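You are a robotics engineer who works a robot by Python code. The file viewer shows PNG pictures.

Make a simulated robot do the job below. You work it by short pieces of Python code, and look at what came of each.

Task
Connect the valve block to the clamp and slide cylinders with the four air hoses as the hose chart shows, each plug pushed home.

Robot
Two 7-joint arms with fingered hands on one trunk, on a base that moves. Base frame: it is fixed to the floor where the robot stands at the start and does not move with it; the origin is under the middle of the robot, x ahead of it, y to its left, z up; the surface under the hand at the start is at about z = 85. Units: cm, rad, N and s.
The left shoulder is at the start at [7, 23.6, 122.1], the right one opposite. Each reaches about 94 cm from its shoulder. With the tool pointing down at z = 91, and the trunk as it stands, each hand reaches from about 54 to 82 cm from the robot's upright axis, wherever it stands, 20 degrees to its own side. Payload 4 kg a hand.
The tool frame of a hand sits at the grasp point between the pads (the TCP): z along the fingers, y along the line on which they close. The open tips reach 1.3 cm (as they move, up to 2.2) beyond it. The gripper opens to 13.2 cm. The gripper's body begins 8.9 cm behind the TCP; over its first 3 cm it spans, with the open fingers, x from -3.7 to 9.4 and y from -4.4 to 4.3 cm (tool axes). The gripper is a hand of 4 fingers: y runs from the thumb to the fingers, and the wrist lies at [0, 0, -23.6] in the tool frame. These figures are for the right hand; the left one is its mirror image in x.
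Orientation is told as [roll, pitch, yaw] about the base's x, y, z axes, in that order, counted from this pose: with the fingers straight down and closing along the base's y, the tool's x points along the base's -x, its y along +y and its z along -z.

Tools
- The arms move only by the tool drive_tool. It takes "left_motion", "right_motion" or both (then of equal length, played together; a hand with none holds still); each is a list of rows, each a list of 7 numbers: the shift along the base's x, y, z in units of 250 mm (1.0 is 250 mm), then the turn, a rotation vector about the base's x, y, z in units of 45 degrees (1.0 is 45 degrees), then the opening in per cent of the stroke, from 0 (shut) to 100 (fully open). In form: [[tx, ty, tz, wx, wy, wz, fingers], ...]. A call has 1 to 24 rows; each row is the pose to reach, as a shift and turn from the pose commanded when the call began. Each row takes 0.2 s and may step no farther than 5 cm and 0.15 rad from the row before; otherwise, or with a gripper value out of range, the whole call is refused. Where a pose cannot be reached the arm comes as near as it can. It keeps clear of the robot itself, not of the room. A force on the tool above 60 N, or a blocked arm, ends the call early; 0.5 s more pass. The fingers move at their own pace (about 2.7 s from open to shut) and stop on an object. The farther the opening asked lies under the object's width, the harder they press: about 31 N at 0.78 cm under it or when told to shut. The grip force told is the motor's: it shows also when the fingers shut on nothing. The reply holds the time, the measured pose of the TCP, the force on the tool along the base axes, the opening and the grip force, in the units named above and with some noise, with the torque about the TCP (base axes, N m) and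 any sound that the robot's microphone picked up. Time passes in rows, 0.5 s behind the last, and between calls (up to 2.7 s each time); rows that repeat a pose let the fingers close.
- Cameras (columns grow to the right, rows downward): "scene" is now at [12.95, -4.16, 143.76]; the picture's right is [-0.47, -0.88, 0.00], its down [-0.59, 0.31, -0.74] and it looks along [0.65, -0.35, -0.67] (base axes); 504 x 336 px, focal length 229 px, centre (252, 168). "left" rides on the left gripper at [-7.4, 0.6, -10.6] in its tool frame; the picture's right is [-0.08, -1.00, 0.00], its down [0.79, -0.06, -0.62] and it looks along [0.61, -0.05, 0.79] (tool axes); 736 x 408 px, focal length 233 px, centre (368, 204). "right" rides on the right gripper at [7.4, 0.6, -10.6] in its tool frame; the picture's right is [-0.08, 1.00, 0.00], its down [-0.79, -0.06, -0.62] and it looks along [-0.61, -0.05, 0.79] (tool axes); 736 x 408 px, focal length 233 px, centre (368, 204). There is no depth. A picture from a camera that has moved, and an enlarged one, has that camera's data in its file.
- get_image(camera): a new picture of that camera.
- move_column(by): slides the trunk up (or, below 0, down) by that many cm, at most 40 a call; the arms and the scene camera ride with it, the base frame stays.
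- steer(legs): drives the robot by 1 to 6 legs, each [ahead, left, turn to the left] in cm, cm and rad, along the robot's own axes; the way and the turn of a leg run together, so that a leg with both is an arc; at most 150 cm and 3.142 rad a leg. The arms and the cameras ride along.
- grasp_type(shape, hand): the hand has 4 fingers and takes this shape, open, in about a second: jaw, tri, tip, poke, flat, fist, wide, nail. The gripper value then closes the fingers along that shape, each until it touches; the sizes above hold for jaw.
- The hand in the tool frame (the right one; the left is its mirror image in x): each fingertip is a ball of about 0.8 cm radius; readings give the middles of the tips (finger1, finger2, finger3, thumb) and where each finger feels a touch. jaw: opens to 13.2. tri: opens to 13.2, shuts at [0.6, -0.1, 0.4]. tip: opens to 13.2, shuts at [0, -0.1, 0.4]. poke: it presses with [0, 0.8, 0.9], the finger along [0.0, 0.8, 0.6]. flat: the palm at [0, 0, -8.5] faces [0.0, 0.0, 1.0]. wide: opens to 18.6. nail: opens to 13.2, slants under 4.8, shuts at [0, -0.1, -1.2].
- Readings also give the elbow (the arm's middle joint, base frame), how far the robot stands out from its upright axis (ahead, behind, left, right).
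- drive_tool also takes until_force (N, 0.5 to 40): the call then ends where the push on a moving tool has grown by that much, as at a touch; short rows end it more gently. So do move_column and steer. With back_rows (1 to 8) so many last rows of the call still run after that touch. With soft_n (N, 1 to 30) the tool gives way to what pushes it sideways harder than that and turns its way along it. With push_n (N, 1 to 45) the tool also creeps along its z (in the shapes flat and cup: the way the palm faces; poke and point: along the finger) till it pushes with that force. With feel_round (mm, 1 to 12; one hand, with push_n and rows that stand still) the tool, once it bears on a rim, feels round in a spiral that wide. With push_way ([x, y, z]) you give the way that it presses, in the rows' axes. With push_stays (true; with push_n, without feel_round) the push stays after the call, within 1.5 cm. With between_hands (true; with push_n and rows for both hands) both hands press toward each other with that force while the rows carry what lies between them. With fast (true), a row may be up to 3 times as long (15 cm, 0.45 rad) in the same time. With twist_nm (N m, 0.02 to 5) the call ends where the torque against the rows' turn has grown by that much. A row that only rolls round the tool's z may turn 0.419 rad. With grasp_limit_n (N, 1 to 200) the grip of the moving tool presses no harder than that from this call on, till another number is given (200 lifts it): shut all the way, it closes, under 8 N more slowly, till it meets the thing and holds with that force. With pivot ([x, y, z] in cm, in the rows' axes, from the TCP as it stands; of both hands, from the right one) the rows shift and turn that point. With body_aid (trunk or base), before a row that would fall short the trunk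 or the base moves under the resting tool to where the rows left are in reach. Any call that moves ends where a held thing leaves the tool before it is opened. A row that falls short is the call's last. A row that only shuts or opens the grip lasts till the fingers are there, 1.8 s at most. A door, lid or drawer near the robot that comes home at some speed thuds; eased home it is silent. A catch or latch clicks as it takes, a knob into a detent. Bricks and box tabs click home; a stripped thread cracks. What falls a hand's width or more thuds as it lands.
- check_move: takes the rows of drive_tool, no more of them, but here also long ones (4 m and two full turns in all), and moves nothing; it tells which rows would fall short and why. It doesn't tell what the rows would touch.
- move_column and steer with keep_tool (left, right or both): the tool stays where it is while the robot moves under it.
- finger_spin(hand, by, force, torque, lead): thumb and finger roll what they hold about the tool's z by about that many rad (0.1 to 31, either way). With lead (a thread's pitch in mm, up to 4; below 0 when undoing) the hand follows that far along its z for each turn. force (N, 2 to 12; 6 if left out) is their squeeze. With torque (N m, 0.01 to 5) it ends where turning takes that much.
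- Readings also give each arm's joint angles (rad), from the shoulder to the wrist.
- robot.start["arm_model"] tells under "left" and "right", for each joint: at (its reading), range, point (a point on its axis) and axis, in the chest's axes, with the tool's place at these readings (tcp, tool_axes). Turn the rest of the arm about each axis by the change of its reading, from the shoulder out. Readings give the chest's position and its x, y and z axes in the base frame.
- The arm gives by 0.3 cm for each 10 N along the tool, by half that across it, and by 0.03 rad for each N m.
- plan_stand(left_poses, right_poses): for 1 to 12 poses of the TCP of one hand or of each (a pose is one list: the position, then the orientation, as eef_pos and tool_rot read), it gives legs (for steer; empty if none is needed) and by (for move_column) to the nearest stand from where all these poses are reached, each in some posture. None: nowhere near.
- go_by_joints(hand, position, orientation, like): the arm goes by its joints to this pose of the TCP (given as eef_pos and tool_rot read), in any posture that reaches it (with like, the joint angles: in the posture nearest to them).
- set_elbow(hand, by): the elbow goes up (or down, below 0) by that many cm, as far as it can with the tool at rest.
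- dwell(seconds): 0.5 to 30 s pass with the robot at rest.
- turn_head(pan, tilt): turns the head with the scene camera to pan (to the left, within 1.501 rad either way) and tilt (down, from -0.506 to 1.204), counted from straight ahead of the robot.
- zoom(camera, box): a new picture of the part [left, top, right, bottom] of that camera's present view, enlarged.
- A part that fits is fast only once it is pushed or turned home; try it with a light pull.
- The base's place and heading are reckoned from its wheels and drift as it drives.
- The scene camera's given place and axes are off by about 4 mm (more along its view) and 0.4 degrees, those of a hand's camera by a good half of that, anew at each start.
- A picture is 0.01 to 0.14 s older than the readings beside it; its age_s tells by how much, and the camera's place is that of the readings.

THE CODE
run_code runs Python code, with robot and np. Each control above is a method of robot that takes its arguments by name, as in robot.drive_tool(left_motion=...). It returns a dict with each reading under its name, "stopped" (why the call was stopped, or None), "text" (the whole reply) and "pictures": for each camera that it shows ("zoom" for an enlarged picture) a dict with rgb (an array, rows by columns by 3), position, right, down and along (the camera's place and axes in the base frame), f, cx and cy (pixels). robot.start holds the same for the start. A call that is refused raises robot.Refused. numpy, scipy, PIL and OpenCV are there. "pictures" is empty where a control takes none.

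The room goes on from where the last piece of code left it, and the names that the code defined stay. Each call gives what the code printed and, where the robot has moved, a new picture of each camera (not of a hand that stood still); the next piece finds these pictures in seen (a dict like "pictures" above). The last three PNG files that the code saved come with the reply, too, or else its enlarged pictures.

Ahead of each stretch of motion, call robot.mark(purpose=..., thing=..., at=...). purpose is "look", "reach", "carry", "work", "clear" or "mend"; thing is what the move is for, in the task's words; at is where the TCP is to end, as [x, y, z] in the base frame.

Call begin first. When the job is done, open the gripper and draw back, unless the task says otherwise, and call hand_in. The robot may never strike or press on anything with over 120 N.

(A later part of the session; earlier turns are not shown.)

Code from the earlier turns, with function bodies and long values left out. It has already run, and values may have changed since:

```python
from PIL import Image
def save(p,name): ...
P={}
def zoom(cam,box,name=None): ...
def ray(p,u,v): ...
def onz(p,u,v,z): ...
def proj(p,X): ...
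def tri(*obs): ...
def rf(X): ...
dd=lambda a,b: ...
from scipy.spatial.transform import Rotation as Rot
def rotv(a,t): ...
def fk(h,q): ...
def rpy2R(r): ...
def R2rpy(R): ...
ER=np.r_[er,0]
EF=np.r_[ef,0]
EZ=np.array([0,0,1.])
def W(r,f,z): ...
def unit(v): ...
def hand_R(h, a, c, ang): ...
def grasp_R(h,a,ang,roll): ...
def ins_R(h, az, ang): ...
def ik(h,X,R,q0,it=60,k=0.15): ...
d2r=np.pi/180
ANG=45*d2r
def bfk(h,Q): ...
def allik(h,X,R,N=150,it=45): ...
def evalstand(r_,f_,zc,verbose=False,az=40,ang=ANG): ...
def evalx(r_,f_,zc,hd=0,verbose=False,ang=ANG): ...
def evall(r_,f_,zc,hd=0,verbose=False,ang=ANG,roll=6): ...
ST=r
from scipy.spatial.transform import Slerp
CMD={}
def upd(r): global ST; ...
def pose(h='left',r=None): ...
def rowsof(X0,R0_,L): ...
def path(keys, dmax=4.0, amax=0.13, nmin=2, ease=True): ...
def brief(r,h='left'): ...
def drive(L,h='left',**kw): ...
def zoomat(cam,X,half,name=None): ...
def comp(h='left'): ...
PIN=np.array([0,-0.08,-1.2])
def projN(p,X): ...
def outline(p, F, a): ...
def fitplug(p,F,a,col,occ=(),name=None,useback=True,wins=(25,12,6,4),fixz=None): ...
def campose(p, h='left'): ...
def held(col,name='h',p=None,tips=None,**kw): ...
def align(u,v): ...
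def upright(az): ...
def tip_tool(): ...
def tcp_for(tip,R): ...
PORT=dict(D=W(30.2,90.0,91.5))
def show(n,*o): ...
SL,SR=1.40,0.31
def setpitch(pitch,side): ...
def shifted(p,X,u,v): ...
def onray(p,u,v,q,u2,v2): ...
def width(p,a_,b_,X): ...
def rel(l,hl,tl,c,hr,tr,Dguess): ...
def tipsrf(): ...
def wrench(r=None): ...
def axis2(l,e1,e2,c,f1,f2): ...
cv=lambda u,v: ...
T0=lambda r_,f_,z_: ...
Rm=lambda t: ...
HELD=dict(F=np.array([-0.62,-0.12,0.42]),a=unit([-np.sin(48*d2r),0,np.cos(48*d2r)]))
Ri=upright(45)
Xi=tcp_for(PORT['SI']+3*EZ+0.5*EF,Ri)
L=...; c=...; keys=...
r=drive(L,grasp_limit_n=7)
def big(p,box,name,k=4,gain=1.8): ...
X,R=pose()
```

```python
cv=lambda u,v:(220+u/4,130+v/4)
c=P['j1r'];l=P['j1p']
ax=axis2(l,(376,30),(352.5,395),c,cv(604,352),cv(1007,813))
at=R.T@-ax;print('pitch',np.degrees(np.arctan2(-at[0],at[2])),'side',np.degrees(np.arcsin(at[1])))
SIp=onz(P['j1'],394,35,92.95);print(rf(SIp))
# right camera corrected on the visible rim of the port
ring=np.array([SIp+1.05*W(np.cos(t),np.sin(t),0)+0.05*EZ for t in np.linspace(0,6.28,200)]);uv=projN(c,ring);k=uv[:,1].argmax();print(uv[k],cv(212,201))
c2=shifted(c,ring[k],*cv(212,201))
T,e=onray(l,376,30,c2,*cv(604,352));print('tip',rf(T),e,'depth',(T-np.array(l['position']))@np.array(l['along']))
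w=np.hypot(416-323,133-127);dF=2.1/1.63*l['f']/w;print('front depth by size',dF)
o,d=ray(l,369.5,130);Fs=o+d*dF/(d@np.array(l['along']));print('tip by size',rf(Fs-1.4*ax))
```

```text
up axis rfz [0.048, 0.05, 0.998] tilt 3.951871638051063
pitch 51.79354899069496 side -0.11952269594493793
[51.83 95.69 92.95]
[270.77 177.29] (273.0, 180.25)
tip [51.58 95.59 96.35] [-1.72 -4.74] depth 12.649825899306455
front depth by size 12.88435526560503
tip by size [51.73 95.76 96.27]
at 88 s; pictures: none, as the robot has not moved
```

```python
def sethand(T,ax,p):
    X,R=campose(p);HELD['a']=R.T@-ax;HELD['F']=R.T@(T-X)-SL*HELD['a']
def goto_tip(tip,dmax=1.3,R=None):
    X0,R0_=CMD['left'];Xm,Rm_=pose()
    Q=align(Rm_@HELD['a'],-EZ);Rn=Q@Rm_
    Xn=tip-Rn@tip_tool()
    return path([(X0,R0_,0),(Xn+X0-Xm,Q@R0_,0)],dmax,0.05)
PORT['SI']=SIp
sethand(W(51.65,95.67,96.3),ax,l);print(HELD,tip_tool())
r=drive(goto_tip(SIp+0.5*EZ))
l=zoomat('left',SIp+0.8*EZ,62,'j2');c=zoomat('right',SIp+1.5*EZ,30,'j2r')
big(c,(230,110,530,340),'b')
```

```text
{'F': array([-0.79, -0.04,  0.36]), 'a': array([-0.79, -0.  ,  0.62])} [-1.89 -0.05  1.23]
t 89.9 stop None |rf [51.73 95.98 95.8 ] F [0.1, 0.1, 0.1] T [0.03, 0.0, 0.05] gap 0.53 grip 3.5
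   q [1.223, 0.195, -1.784, 0.885, -0.244, 0.063, -0.164] elbow [ 21.29  55.75 127.36] chest [-0.05, -54.86, 139.77]
   > left_touch: [-, [0.11, 0.51, -0.51], -, [0.3, -0.74, -0.44]]
   > left joints allow a turn about the tool's z of: [3.491, -4.887]
at 90 s; pictures: scene, left, j2.png, j2r.png, b.png
```

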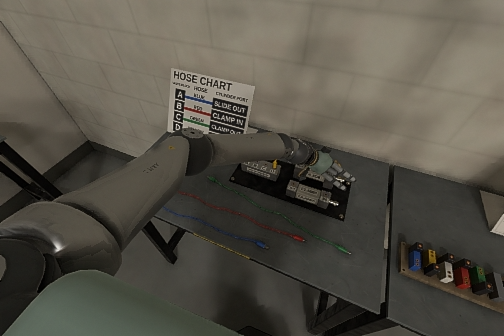

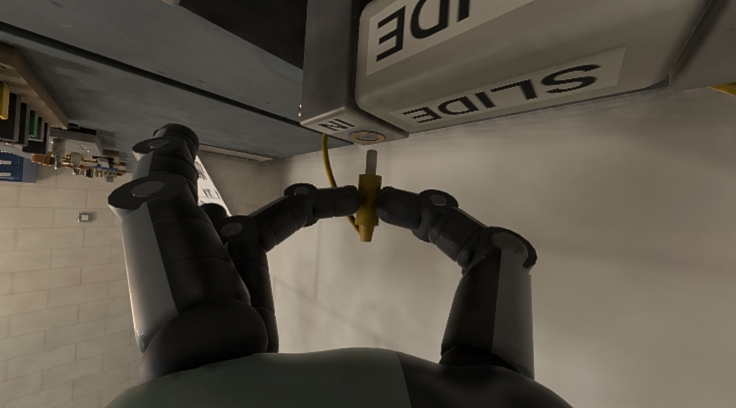

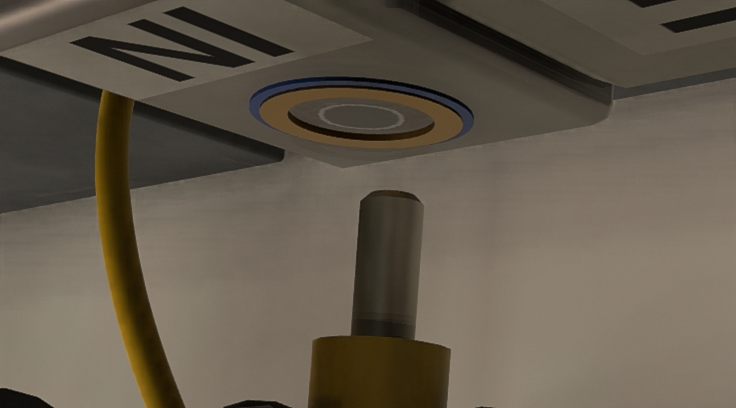

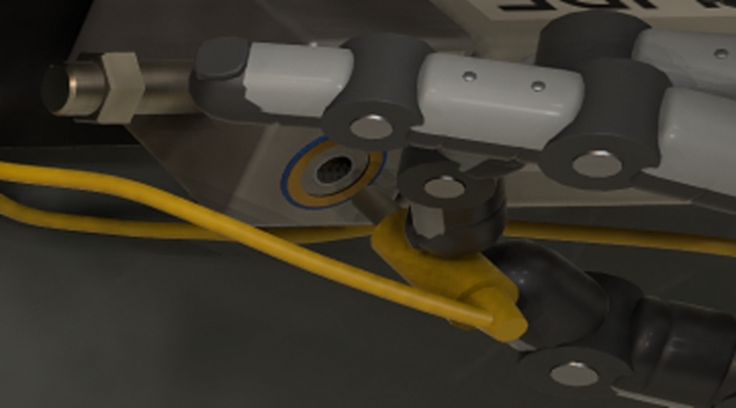

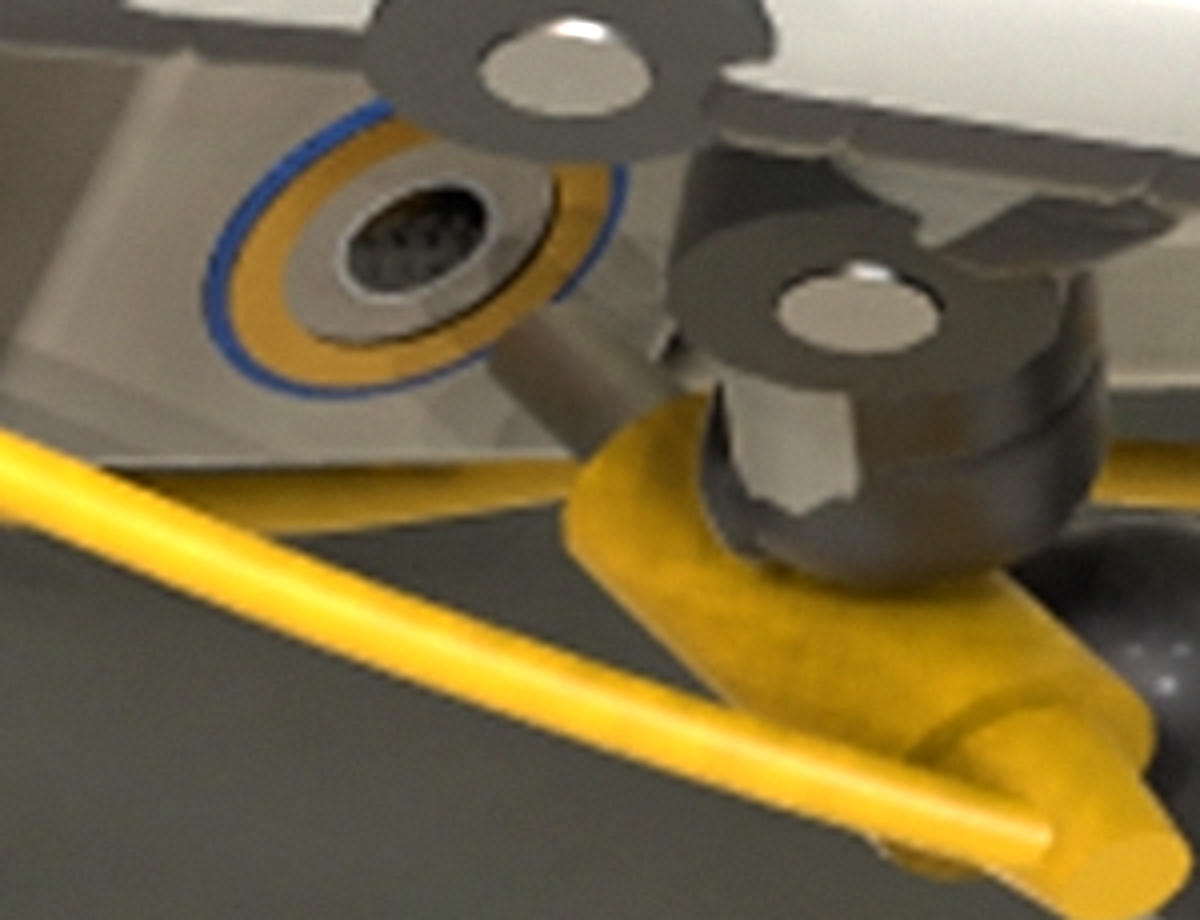

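```python
cv=lambda u,v:(230+u/4,110+v/4)
def hole_from_ring(l,uv,ringw):
    o,d=ray(l,*uv);return o+d*(2.1*l['f']/ringw)/(d@np.array(l['along']))
Hs=hole_from_ring(l,(361,117),np.hypot(474-249,121-104));print(rf(Hs))
Dp,T=rel(l,(361,117),(391.5,198),c,cv(417,241),cv(551,355),Hs)
ax=axis2(l,(391.5,198),(379,400),c,cv(551,355),cv(1125,880))
dF=2.1/1.63*l['f']/np.hypot(451-312,347-339);o,d=ray(l,381.5,343);print('by size',rf(o+d*dF/(d@np.array(l['along']))-1.4*ax-Dp))
```

```text
[51.97 95.67 92.93]
hole [51.97 95.67 92.93] tip-hole [-0.32  0.14  0.76] res [-1.62 -3.73] tip depth 12.764992134608327
up axis rfz [-0.01, -0.008, 1.0] tilt 0.748271247791129
by size [-0.28  0.17  0.7 ]
at 90 s; pictures: none, as the robot has not moved
```

```python
X,R=CMD['left'];dv=W(0.30,-0.15,-0.45)
r=drive([(X+dv*np.array([.8,.8,.5]),R,0),(X+dv,R,0)])
l=zoomat('left',Hs+0.8*EZ,62,'j3');c=zoomat('right',Hs+1.5*EZ,30,'j3r')
big(c,(230,110,530,340),'b')
```

```text
t 90.6 stop None |rf [52.24 95.61 95.39] F [-0.4, -0.7, -0.2] T [0.0, -0.04, 0.03] gap 0.53 grip 3.4
   q [1.215, 0.187, -1.784, 0.88, -0.239, 0.058, -0.168] elbow [ 21.43  55.81 127.27] chest [-0.06, -54.87, 139.76]
   > left_touch: [-, [0.13, 0.5, -0.54], -, [0.24, -0.74, -0.5]]
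   > left joints allow a turn about the tool's z of: [3.491, -4.887]
at 91 s; pictures: scene, left, j3.png, j3r.png, b.png
```

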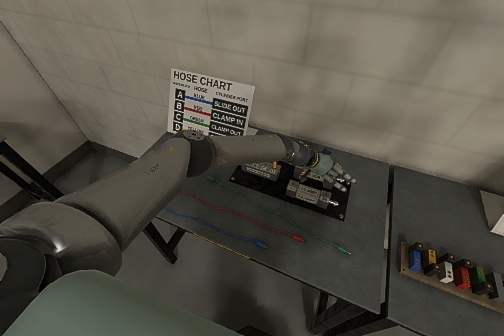

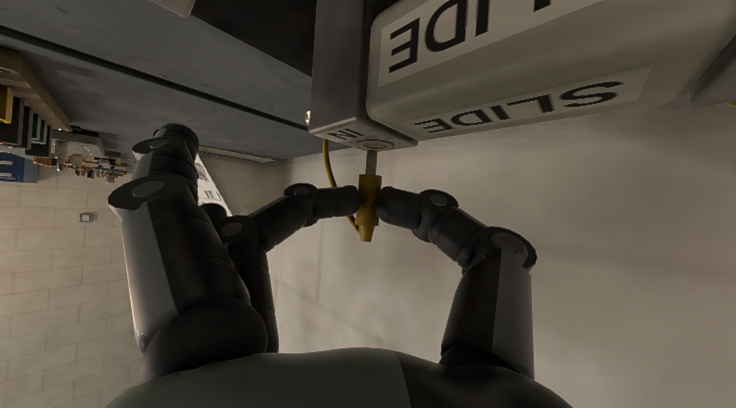

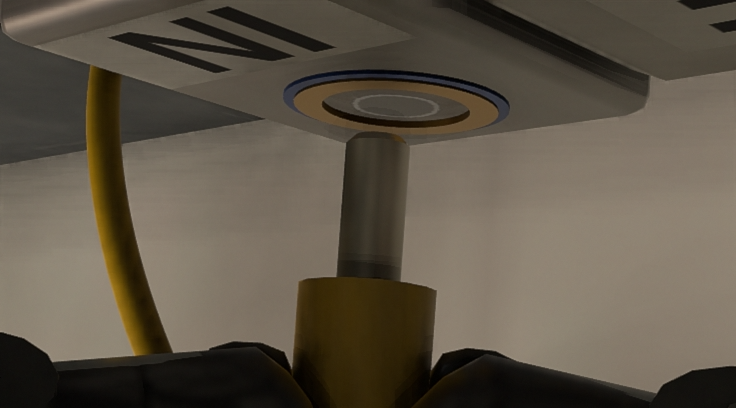

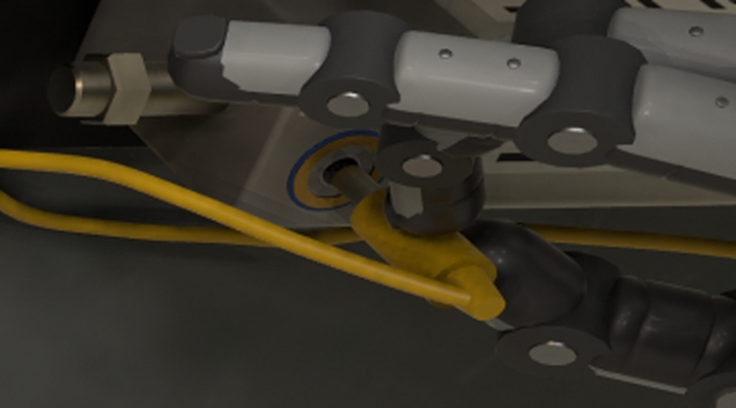

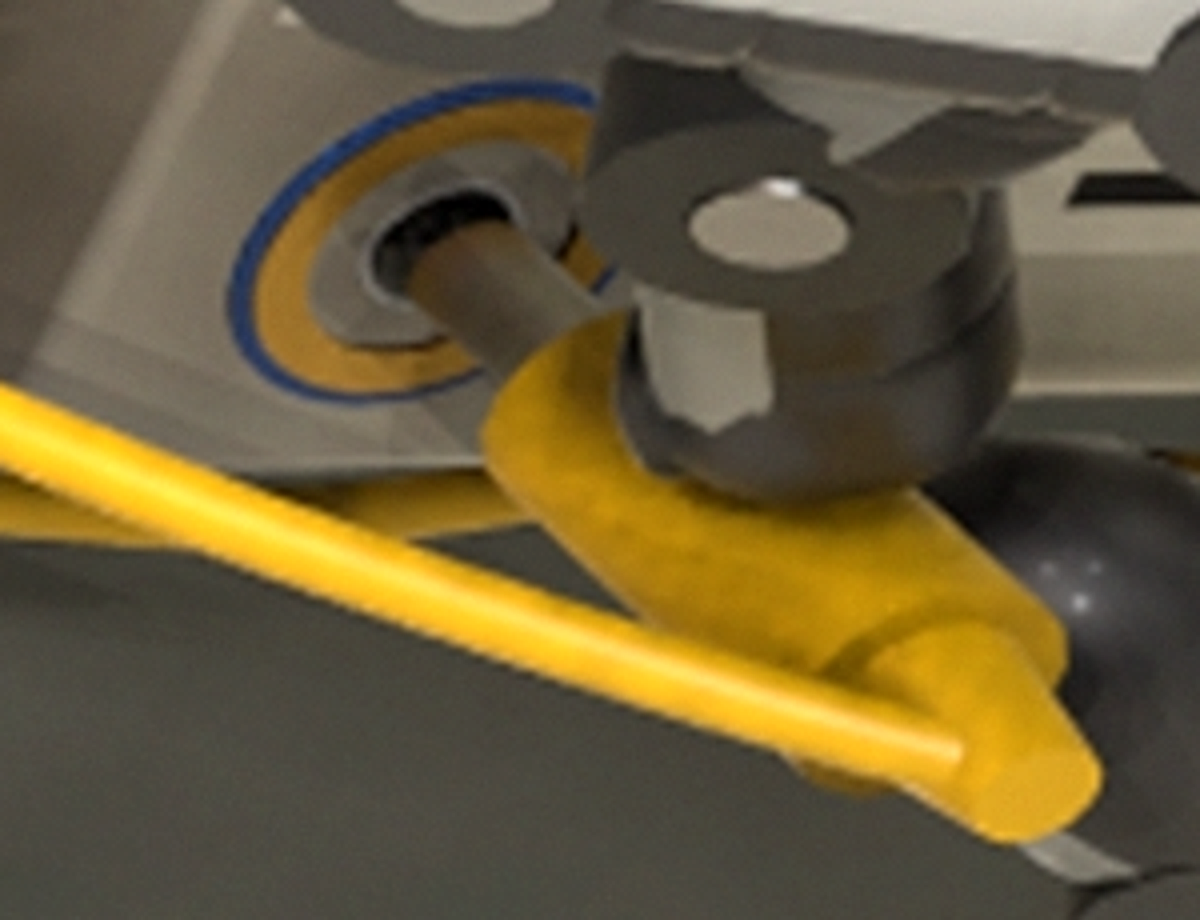

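```python
Hs=hole_from_ring(l,(396,106),np.hypot(510-284,108-94))
Dp,T=rel(l,(396,106),(377.5,139),c,cv(443,245),cv(470,272),Hs)
dv=Dp-T;X,R=CMD['left'];X=X+dv*np.array([.85,.85,0]);Xs=pose()[0].copy()
robot.mark(purpose='work',thing='yellow hose plug into SLIDE IN',at=(X-1.7*EZ).tolist())
r=drive([(X,R,0)]+[(X-dz*EZ,R,0) for dz in np.arange(0.1,0.85,0.1)],until_force=2.5);wrench()
print(rf(pose()[0]-Xs))
l=zoomat('left',Hs+2.2*EZ,100,'j4');c=zoomat('right',Hs+1.5*EZ,30,'j4r')
```

```text
hole [51.82 95.8  92.81] tip-hole [ 0.11 -0.11  0.32] res [-1.21 -2.77] tip depth 12.81018322099917
t 92.9 stop None |rf [52.04 95.88 94.69] F [0.2, -0.2, 2.2] T [-0.01, 0.01, -0.02] gap 0.53 grip 2.4
   q [1.203, 0.173, -1.785, 0.843, -0.23, 0.077, -0.176] elbow [ 22.02  55.7  126.86] chest [-0.03, -54.8, 139.77]
   > left_touch: [-, [0.15, 0.5, -0.4], -, [0.32, -0.79, -0.56]]
   > left joints allow a turn about the tool's z of: [3.491, -4.887]
   F rfz [0.12 0.26 2.2 ] T at pinch [ 0.01 -0.03 -0.02] pinch [51.28 95.46 95.36]
[-0.2   0.27 -0.7 ]
at 93 s; pictures: scene, left, j4.png, j4r.png
```

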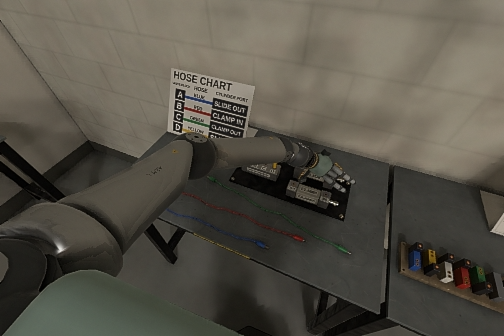

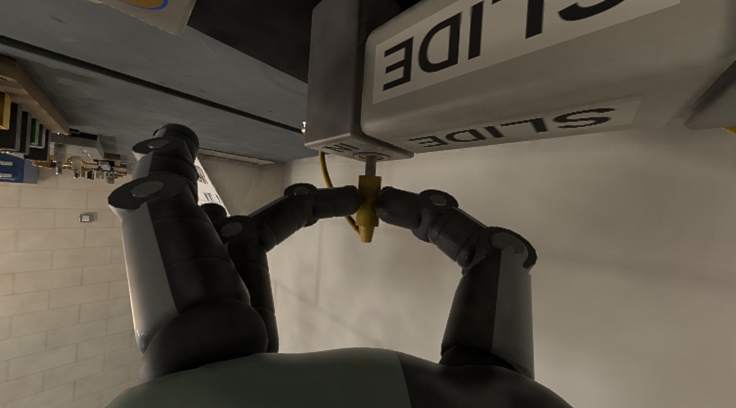

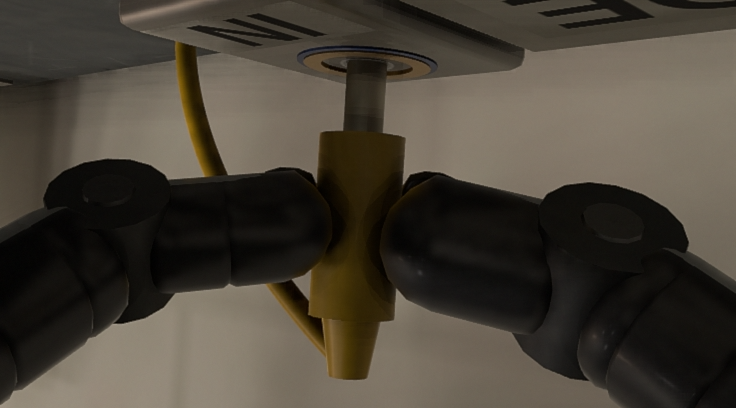

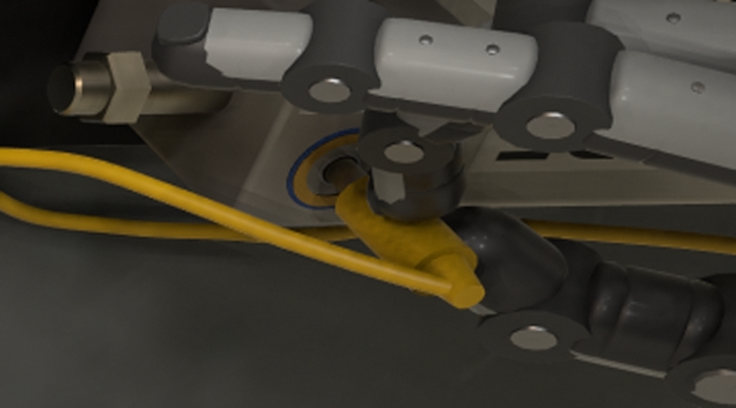

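```python
axis2(l,(367,64),(347.5,378),c,(341,172),(467,293))
X,R=CMD['left'];away=W(np.cos(45*d2r),np.sin(45*d2r),0)
Xn=X+0.6*away+0.45*EZ
r=drive([(X,R,14),(X+.5*(Xn-X),R,14),(Xn,R,14)]);wrench()
l=zoomat('left',Hs+2.2*EZ,100,'j5');c=zoomat('right',Hs+1.5*EZ,30,'j5r')
```

```text
up axis rfz [-0.0, 0.004, 1.0] tilt 0.2493332136315564
t 94.9 stop None |rf [52.42 96.18 95.03] F [0.4, 0.0, 0.3] T [-0.02, -0.05, -0.01] gap 1.72 grip 0.0
   q [1.21, 0.157, -1.782, 0.822, -0.239, 0.082, -0.173] elbow [ 22.47  55.91 126.64] chest [0.0, -54.84, 139.77]
   > left joints allow a turn about the tool's z of: [3.491, -4.887]
   F rfz [-0.14  0.37  0.3 ] T at pinch [ 0.06 -0.   -0.01] pinch [51.72 95.66 95.74]
at 95 s; pictures: scene, left, j5.png, j5r.png
```

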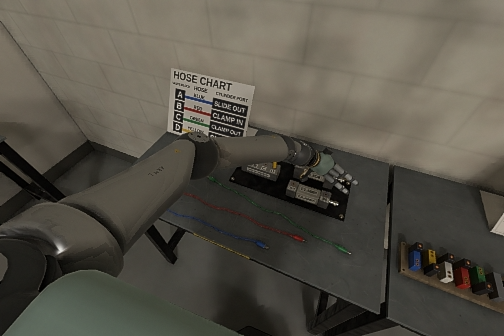

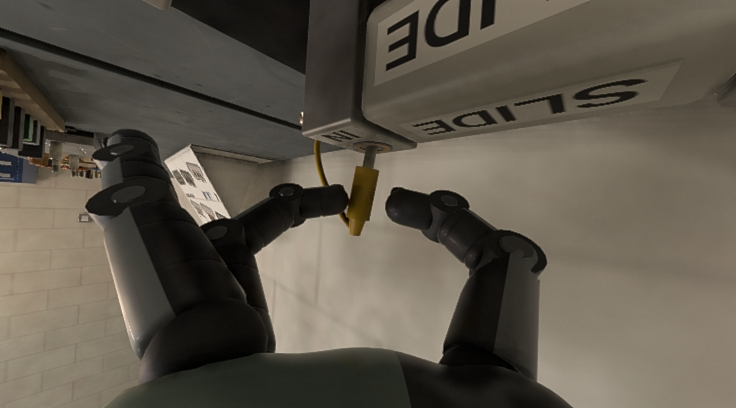

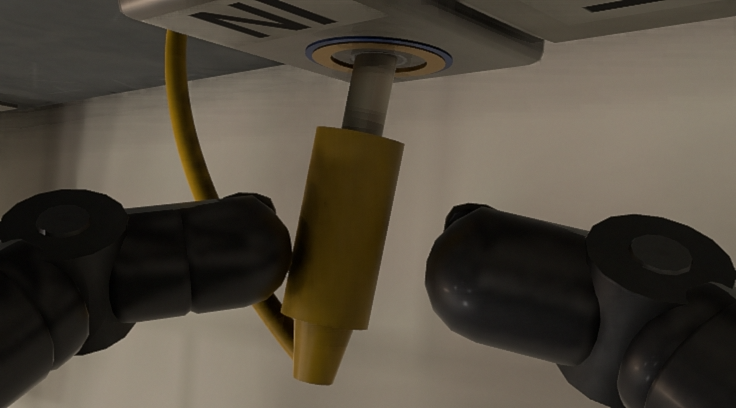

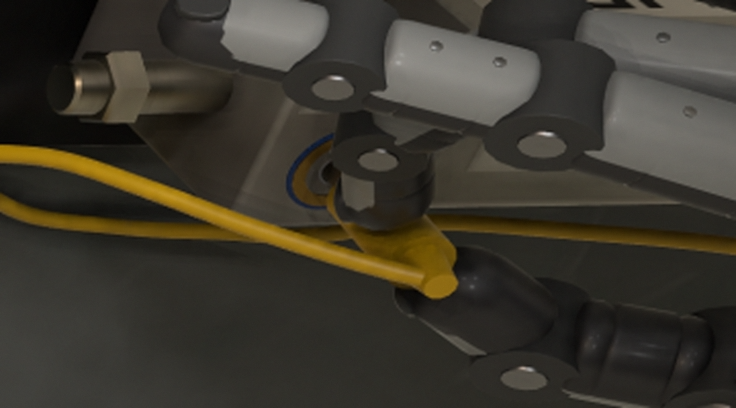

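```python
ax=axis2(l,(377,58),(314,382),c,(341,171),(440,286))
X,R=pose();Hs=hole_from_ring(l,(379,58),np.hypot(453-305,63-51));print(rf(Hs))
t=np.array(ST['left_fingertips']);m=X+R@((t[1]+t[3])/2)
q=Hs+ax*(m[2]-Hs[2])/ax[2];print('plug at pinch height',rf(q),'away',(q-m)@away,'y',(q-m)@R[:,1],'hole away',(Hs-m)@away,'y',(Hs-m)@R[:,1])
```

```text
up axis rfz [0.144, -0.033, 0.989] tilt 8.503344339133305
[51.77 95.77 92.94]
plug at pinch height [52.17 95.68 95.74] away 0.33311751400311285 y 0.30705287447640717 hole away 0.11195144731308948 y -0.06014498813136338
at 95 s; pictures: none, as the robot has not moved
```

```python
X,R=CMD['left'];X=X+0.27*away
r=drive([(X,R,14),(X,R,0),(X,R,0)],grasp_limit_n=28);wrench();print(r['left_fingertips'])
l=zoomat('left',Hs+2.2*EZ,100,'j6');c=zoomat('right',Hs+1.5*EZ,30,'j6r')
```

```text
t 96.6 stop None |rf [52.76 96.31 95.  ] F [-0.5, -0.9, 0.6] T [-0.04, 0.0, -0.01] gap 0.65 grip 27.6
   q [1.21, 0.143, -1.782, 0.803, -0.241, 0.089, -0.173] elbow [ 22.8   55.7  126.91] chest [0.0, -54.82, 139.77]
   > left_touch: [-, [0.04, 0.43, -1.09], -, [-0.08, -0.66, -1.2]]
   > left joints allow a turn about the tool's z of: [3.491, -4.887]
   F rfz [ 0.52  0.09 -0.28] T at pinch [ 0.01 -0.04 -0.01] pinch [51.98 95.75 95.79]
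[[-2.34, 8.8, -0.05], [0.05, 1.05, -1.15], [2.31, 8.79, -0.16], [0.02, -1.35, -1.31]]
at 97 s; pictures: scene, left, j6.png, j6r.png
```

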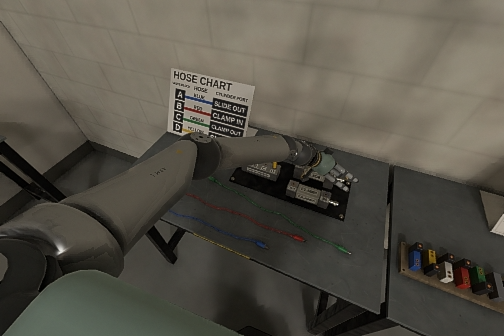

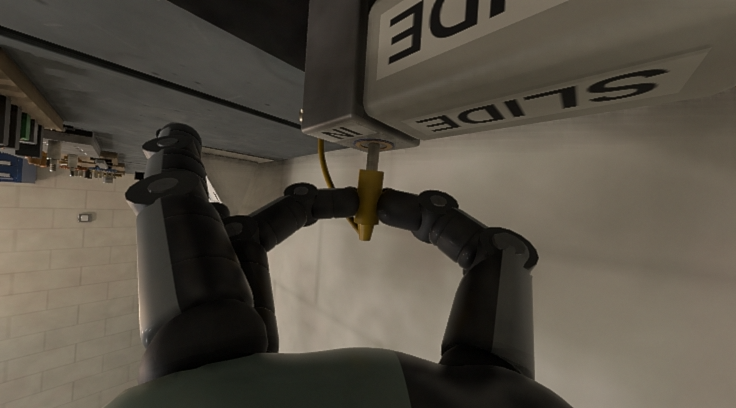

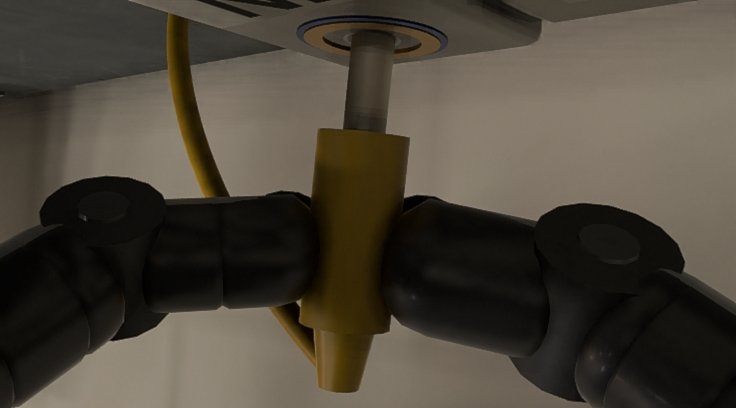

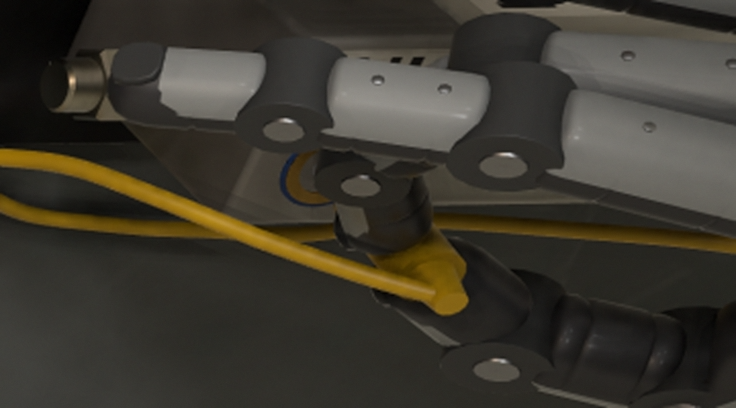

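```python
ax=axis2(l,(372.5,38),(339,390),c,(333.7,170),(451,301))
Hs=hole_from_ring(l,(372,38),np.hypot(448-296,43-31));print(rf(Hs))
big(l,(280,0,460,150),'b',5)
print('front depth',2.1/1.63*l['f']/np.hypot(410-318,138-130),'ring depth',2.1*l['f']/np.hypot(448-296,43-31))
```

```text
up axis rfz [0.059, 0.022, 0.998] tilt 3.635675155266528
[51.87 95.74 92.85]
front depth 11.958873083641057 ring depth 11.806159837855802
at 97 s; pictures: b.png
```

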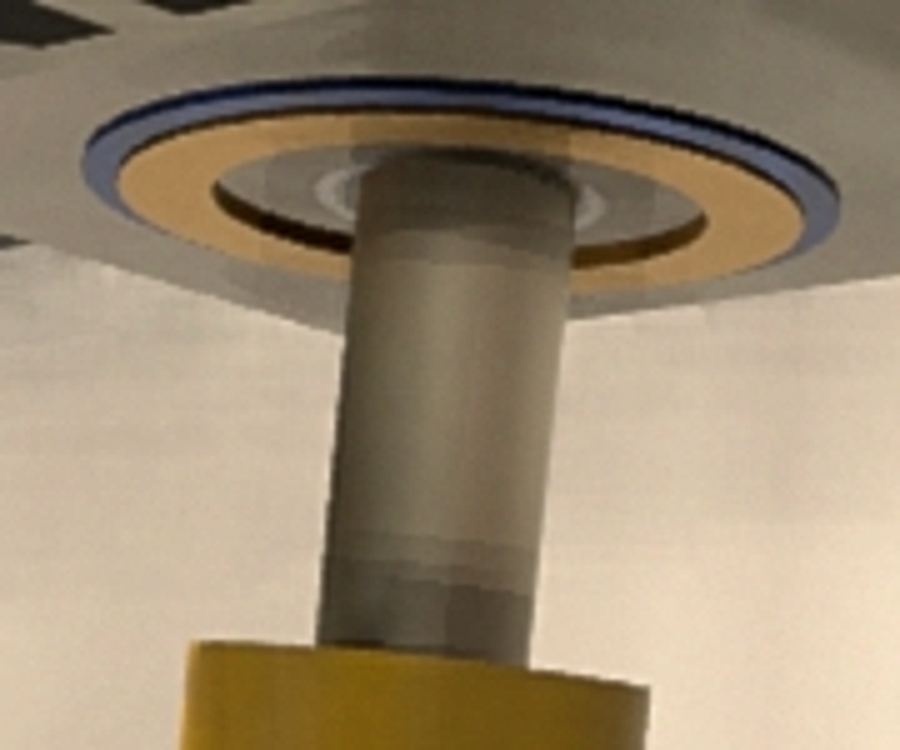

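```python
def straighten(ax,Hp,down,n=5,g=0):
    rv=Rot.from_matrix(align(ax,EZ)).as_rotvec();X,R=CMD['left'];Xm,_=pose();off=X-Xm;L=[]
    for k in range(1,n+1):
        Qs=Rot.from_rotvec(rv*min(1,k/(n-2))).as_matrix();L.append((Hp+Qs@(Xm-Hp)+off-down*k/n*EZ,Qs@R,g))
    return L
Xs=pose()[0].copy()
r=drive(straighten(ax,Hs,0.7,6),until_force=8);wrench();print(rf(pose()[0]-Xs))
l=zoomat('left',Hs+2.2*EZ,100,'j7');c=zoomat('right',Hs+1.5*EZ,30,'j7r')
```

```text
t 98.1 stop None |rf [52.6  96.47 94.71] F [0.4, -0.4, 4.1] T [0.01, 0.01, -0.01] gap 0.64 grip 27.6
   q [1.166, 0.154, -1.761, 0.782, -0.166, 0.131, -0.192] elbow [ 22.66  55.55 125.45] chest [-0.28, -54.79, 139.86]
   > left_touch: [-, [-0.11, 0.47, -1.11], -, [-0.08, -0.71, -1.14]]
   > left joints allow a turn about the tool's z of: [3.491, -5.061]
   F rfz [0.23 0.51 4.1 ] T at pinch [ 0.01 -0.03 -0.01] pinch [51.79 95.9  95.39]
[-0.16  0.17 -0.29]
at 98 s; pictures: scene, left, j7.png, j7r.png
```

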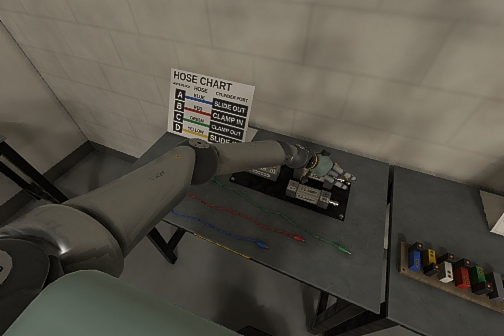

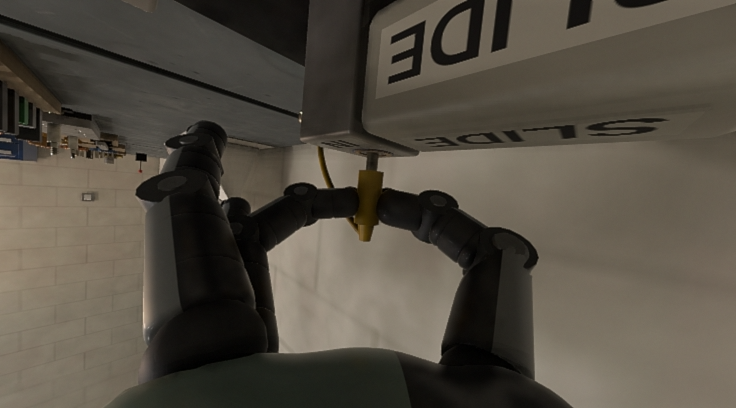

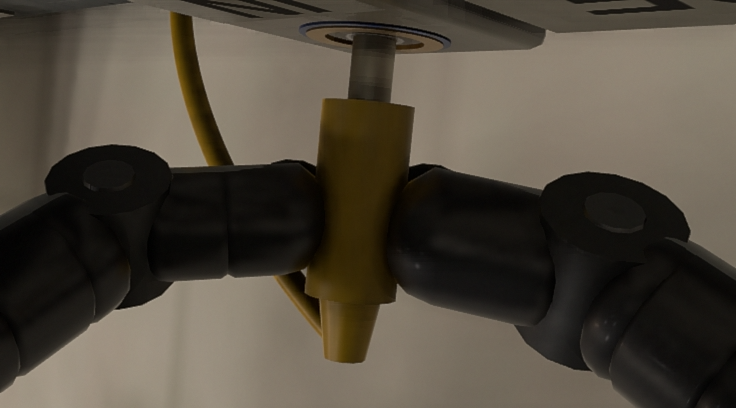

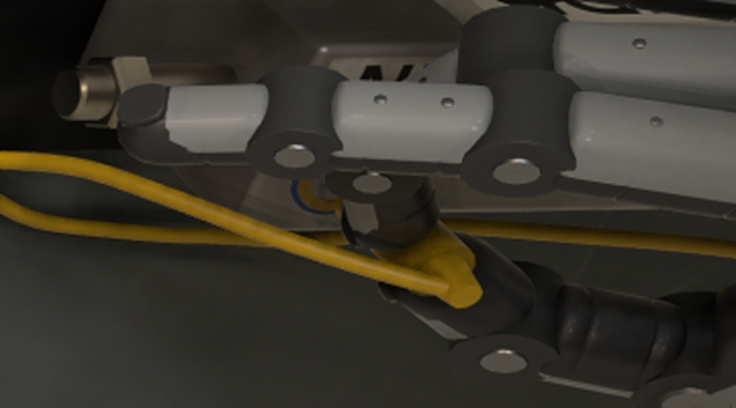

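```python
axis2(l,(374,37),(344,361),c,(345.5,175),(466,294))
def pushhome(total,lat=(0.05,-0.1),uf=17,step=0.18):
    X,R=CMD['left'];Xs=pose()[0].copy()
    r=drive([(X-dz*EZ+W(lat[0],lat[1],0)*dz,R,0) for dz in np.arange(step,total+.01,step)],until_force=uf);wrench()
    print(rf(pose()[0]-Xs),tipsrf());return r
r=pushhome(2.16)
l=zoomat('left',Hs+1.8*EZ,100,'j8');c=zoomat('right',Hs+1.5*EZ,30,'j8r')
```

```text
up axis rfz [0.01, 0.011, 1.0] tilt 0.8422307325468864
t 101.1 stop stopped in row 12 (left hand): the force on the tool changed by as much as was asked; the commanded pose now lies on the row's line, as far along as the tool got |rf [52.7  96.42 93.85] F [-3.4, 1.2, 4.5] T [0.02, -0.01, 0.04] gap 0.72 grip 28.3
   q [1.143, 0.131, -1.758, 0.731, -0.148, 0.154, -0.209] elbow [ 23.52  55.03 124.59] chest [-0.23, -54.81, 139.78]
   > left_touch: [-, [-0.14, 0.56, -1.08], -, [-0.09, -0.69, -1.31]]
   > left joints allow a turn about the tool's z of: [3.491, -5.061]
   > heard: snap
   > stopped in row 12 (left hand): the force on the tool changed by as much as was asked; the commanded pose now lies on the row's line, as far along as the tool got
   F rfz [ 0.07 -3.6   4.5 ] T at pinch [ 0.   -0.02  0.01] pinch [51.81 95.81 94.54]
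[ 0.11 -0.06 -0.86] [array([57.67, 90.07, 91.92]), array([52.71, 95.06, 94.5 ]), array([59.32, 92.07, 95.68]), array([50.91, 96.56, 94.57])]
at 101 s; pictures: scene, left, j8.png, j8r.png
```

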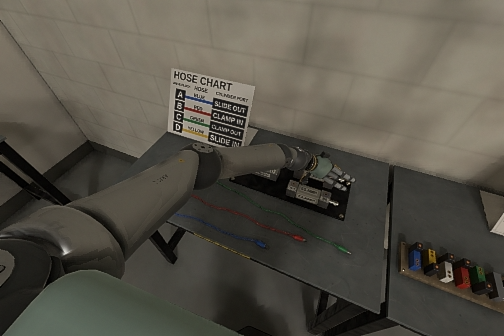

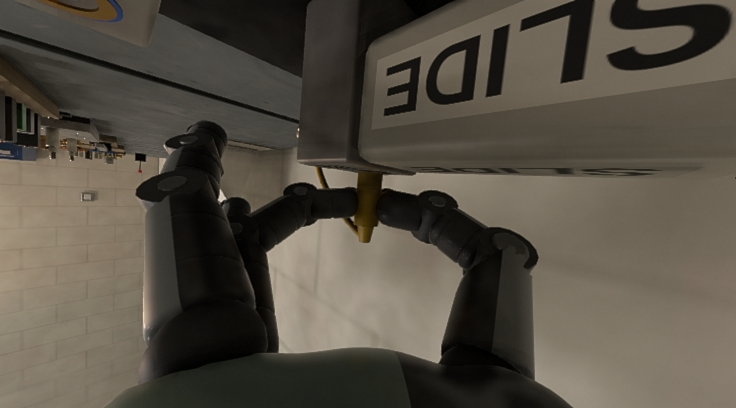

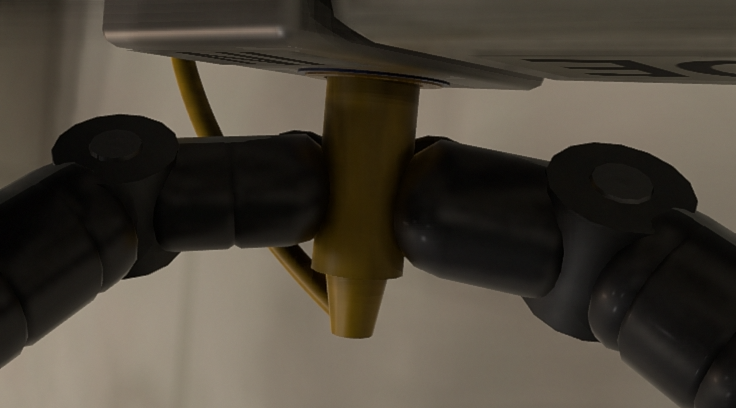

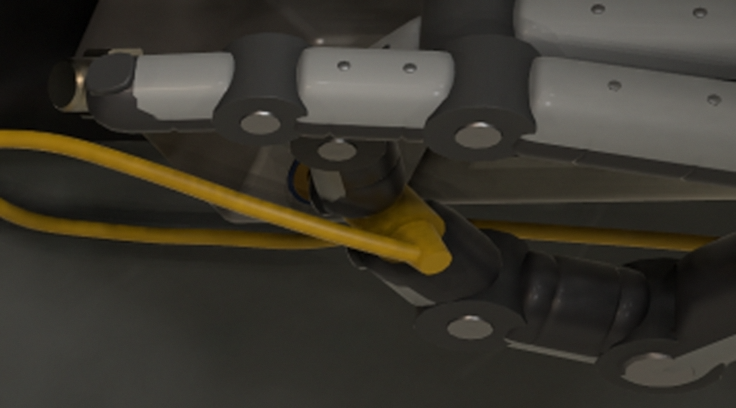

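```python
PORT['SI']=W(51.87,95.76,92.9)
pf=P['g1f'];bt=onz(pf,198,60,85.6);bf=onz(pf,196.5,101,85.6);print(rf(bt),rf(bf))
def release(extra=()):
    X,R=CMD['left']
    return [(X+0.15*EZ,R,20),(X-1.0*R[:,2]+0.6*EZ,R,20),(X-2.8*R[:,2]+1.8*EZ,R,20),(X-4.5*R[:,2]+4*EZ,R,20)]
X,R=CMD['left']
robot.mark(purpose='clear',thing='yellow hose plug in SLIDE IN',at=(X-4.5*R[:,2]+4*EZ).tolist())
r=drive(release())
X,R=CMD['left'];Rg=grasp_R('left',-ER,ANG,0)
sl_=Slerp([0,1],Rot.from_matrix([R,Rg]));Rm=lambda t:sl_(t).as_matrix()
Xh=bf+1.45*ER-Rg@PIN+W(1.0,0,4.2)
L=path([(X,R,20),(W(42,87,107),Rm(.08),20),(W(15,72,105),Rm(.5),19),(Xh+W(6,1.5,6),Rm(.92),18),(Xh,Rg,18)],4.3,0.13);print(len(L))
c=robot.check_move(left_motion=rowsof(X,R,L))['text'];print(c)
robot.mark(purpose='reach',thing='blue hose plug',at=(Xh-W(1,0,3.8)).tolist())
if 'every row' in c:
    r=drive(L);print(tipsrf());p=zoomat('left',bf+1.4*ER,90,'k1')
```

```text
[-21.64  58.6   85.6 ] [-20.23  58.67  85.6 ]
t 102.5 stop None |rf [ 49.99  94.02 100.01] F [0.2, 0.5, 0.5] T [0.03, 0.01, -0.01] gap 2.44 grip 0.1
   q [1.239, 0.368, -1.717, 1.148, -0.229, -0.012, -0.176] elbow [ 15.22  54.74 128.32] chest [-0.03, -54.91, 139.86]
   > left joints allow a turn about the tool's z of: [3.491, -4.712]
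21
every row is in reach
left fingertips at the last pose, as now bent (base frame): [[52.4, 1.3, 91.0], [59.3, -3.1, 89.5], [51.3, -1.8, 87.8], [63.3, -4.8, 89.6]]
t 107.8 stop None |rf [-18.51  58.85  88.66] F [1.2, 0.4, 0.2] T [0.01, -0.01, 0.0] gap 2.5 grip 0.1
   q [1.312, 1.037, -2.142, 1.333, -1.023, -0.707, -1.201] elbow [ -2.7   40.22 133.45] chest [-0.23, -54.54, 139.83]
   > left joints allow a turn about the tool's z of: [1.92, -6.283]
[array([-19.36,  48.73,  91.15]), array([-17.75,  56.85,  89.47]), array([-16.08,  48.58,  87.98]), array([-17.68,  61.02,  89.53])]
at 108 s; pictures: scene, left, k1.png
```

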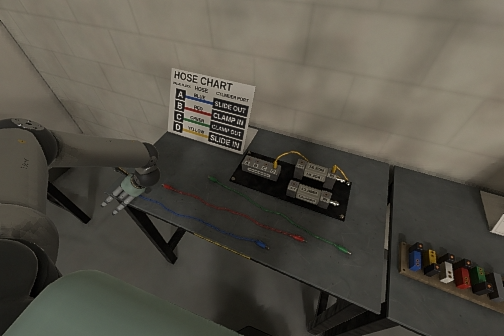

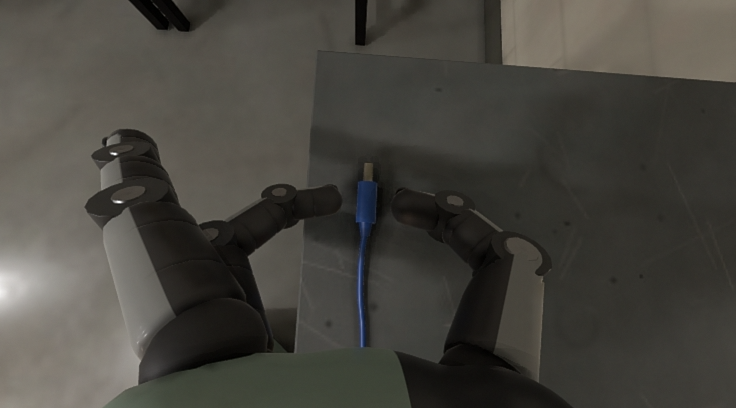

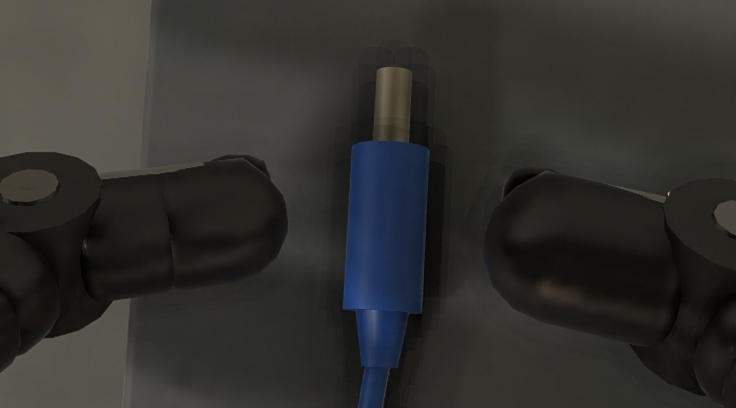

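```python
p=P['k1'];F=onz(p,390.5,146,85.6);a=unit(onz(p,394,70,85.6)-onz(p,379,366,85.6));print(rf(F),rf(a))
def setdown(pp,a,ang,roll,h0,g=17):
    Rg=grasp_R('left',a,ang*d2r,0)
    Rg=rotv(Rg[:,2]*0+a,0)@Rg
    Q=rotv(a,roll*d2r)
    if (Q@Rg)[2,1]*np.sign(roll)<0: Q=Q.T
    Rg=Q@Rg
    Xg=pp+h0*EZ-Rg@PIN+0.13*Rg[:,1]
    Xc=Xg+comp();X0,R0_=CMD['left']
    L=path([(X0,R0_,ST['left_finger_gap']/.132),(Xc+1.3*EZ,Rg,g)],1.6,0.08,ease=False)+[(Xc+0.6*EZ,Rg,g),(Xc+0.2*EZ,Rg,g)]
    r=drive(L);X,R=CMD['left']
    r=drive([(X,R,g)]*5,push_n=4,push_way=[0,0,-1]);print(tipsrf(),rf(pose()[0]-Xg));return r
pp=F-1.55*a
r=setdown(pp,a,38,-1.0,0.38)
p=zoomat('left',pp,85,'k2')
```

```text
[-19.84  59.    85.6 ] [-1. -0.  0.]
t 109.7 stop None |rf [-19.22  58.73  85.32] F [0.0, 0.2, -0.2] T [0.02, 0.05, 0.01] gap 2.17 grip 0.0
   q [1.187, 0.913, -2.157, 1.187, -0.99, -0.784, -1.115] elbow [  0.03  43.06 129.35] chest [-0.23, -54.56, 139.83]
   > left joints allow a turn about the tool's z of: [2.094, -6.283]
t 111.0 stop None |rf [-19.38  58.6   85.22] F [0.1, 0.4, 3.5] T [-0.03, 0.02, -0.02] gap 2.28 grip 0.0
   q [1.182, 0.908, -2.157, 1.176, -0.981, -0.78, -1.121] elbow [  0.17  42.88 129.42] chest [-0.28, -54.59, 139.84]
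   > left_touch: [-, [0.47, 1.5, -0.3], -, [0.55, -1.41, -0.47]]
   > left joints allow a turn about the tool's z of: [2.094, -6.283]
[array([-20.01,  48.53,  87.44]), array([-18.53,  56.65,  85.87]), array([-16.89,  48.43,  84.06]), array([-18.34,  60.74,  85.98])] [-0.15 -0.2  -0.02]
at 111 s; pictures: scene, left, k2.png
```

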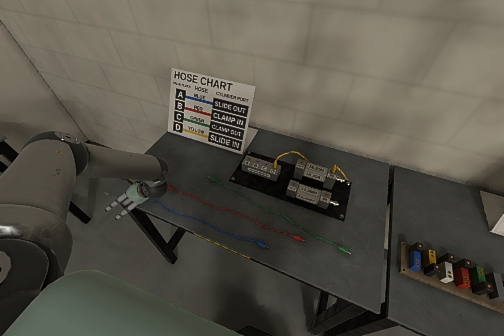

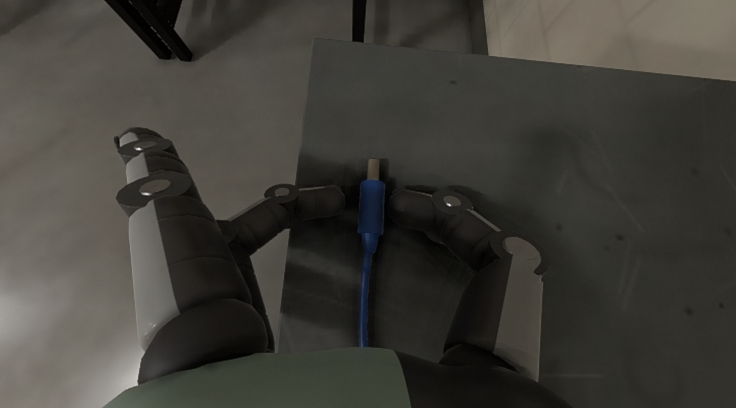

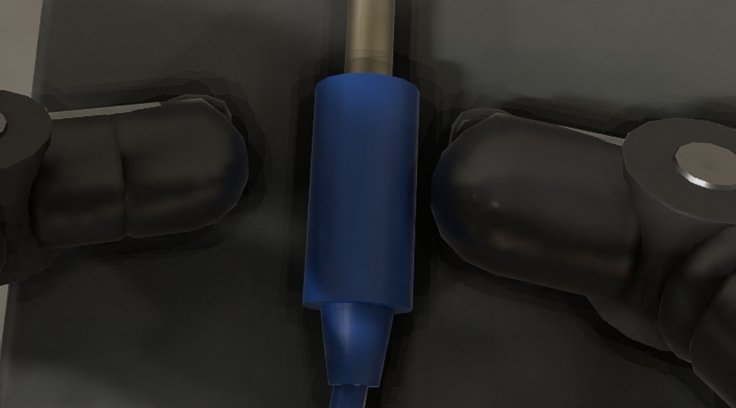

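```python
X,R=CMD['left'];X=X-0.38*a+0.1*EF
r=drive([(X,R,17),(X,R,0),(X,R,0)],grasp_limit_n=24,push_n=3,push_way=[0,0,-1]);print(r['left_fingertips'],tipsrf())
zoomat('left',pp,85,'k3')
t=np.array(r['left_fingertips']);sep=t[1,1]-t[3,1];print(sep)
if sep>2.15:
    X,R=CMD['left']
    robot.mark(purpose='carry',thing='blue hose plug to SLIDE OUT',at=(PORT['SO']+1*EZ).tolist())
    r=drive([(X+dz*EZ,R,0) for dz in (0.6,1.4,2.6,4.2)]);print(r['left_fingertips'])
    X,R=pose();zoomat('left',X+R@PIN,85,'k4')
```

```text
t 112.1 stop None |rf [-18.88  58.85  85.26] F [0.8, 0.0, 4.0] T [-0.04, -0.01, 0.01] gap 0.94 grip 12.5
   q [1.18, 0.904, -2.152, 1.185, -0.995, -0.787, -1.108] elbow [  0.32  42.85 129.38] chest [-0.25, -54.54, 139.82]
   > left_touch: [-, [0.18, 0.6, -0.81], -, [0.43, -0.81, -0.58]]
   > left joints allow a turn about the tool's z of: [2.094, -6.283]
[[-2.34, 9.84, -0.89], [0.0, 1.25, -1.02], [2.28, 10.19, -1.32], [-0.04, -1.59, -1.16]] [array([-19.56,  48.96,  87.46]), array([-18.06,  57.59,  85.87]), array([-16.37,  48.69,  84.08]), array([-18.  ,  60.43,  86.04])]
2.84
t 113.6 stop None |rf [-18.91  58.74  89.44] F [-0.3, -0.2, -0.7] T [-0.01, -0.01, -0.01] gap 0.67 grip 10.9
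   q [1.274, 0.993, -2.131, 1.323, -1.101, -0.831, -1.089] elbow [ -1.82  41.52 132.13] chest [-0.19, -54.45, 139.8]
   > left_touch: [-, [0.11, 0.52, -0.96], -, [0.14, -0.8, -0.99]]
   > left joints allow a turn about the tool's z of: [2.094, -6.283]
[[-2.3, 8.47, 0.08], [0.02, 1.0, -1.07], [2.22, 8.31, 0.0], [0.06, -1.51, -1.32]]
at 114 s; pictures: scene, left, k3.png, k4.png
```

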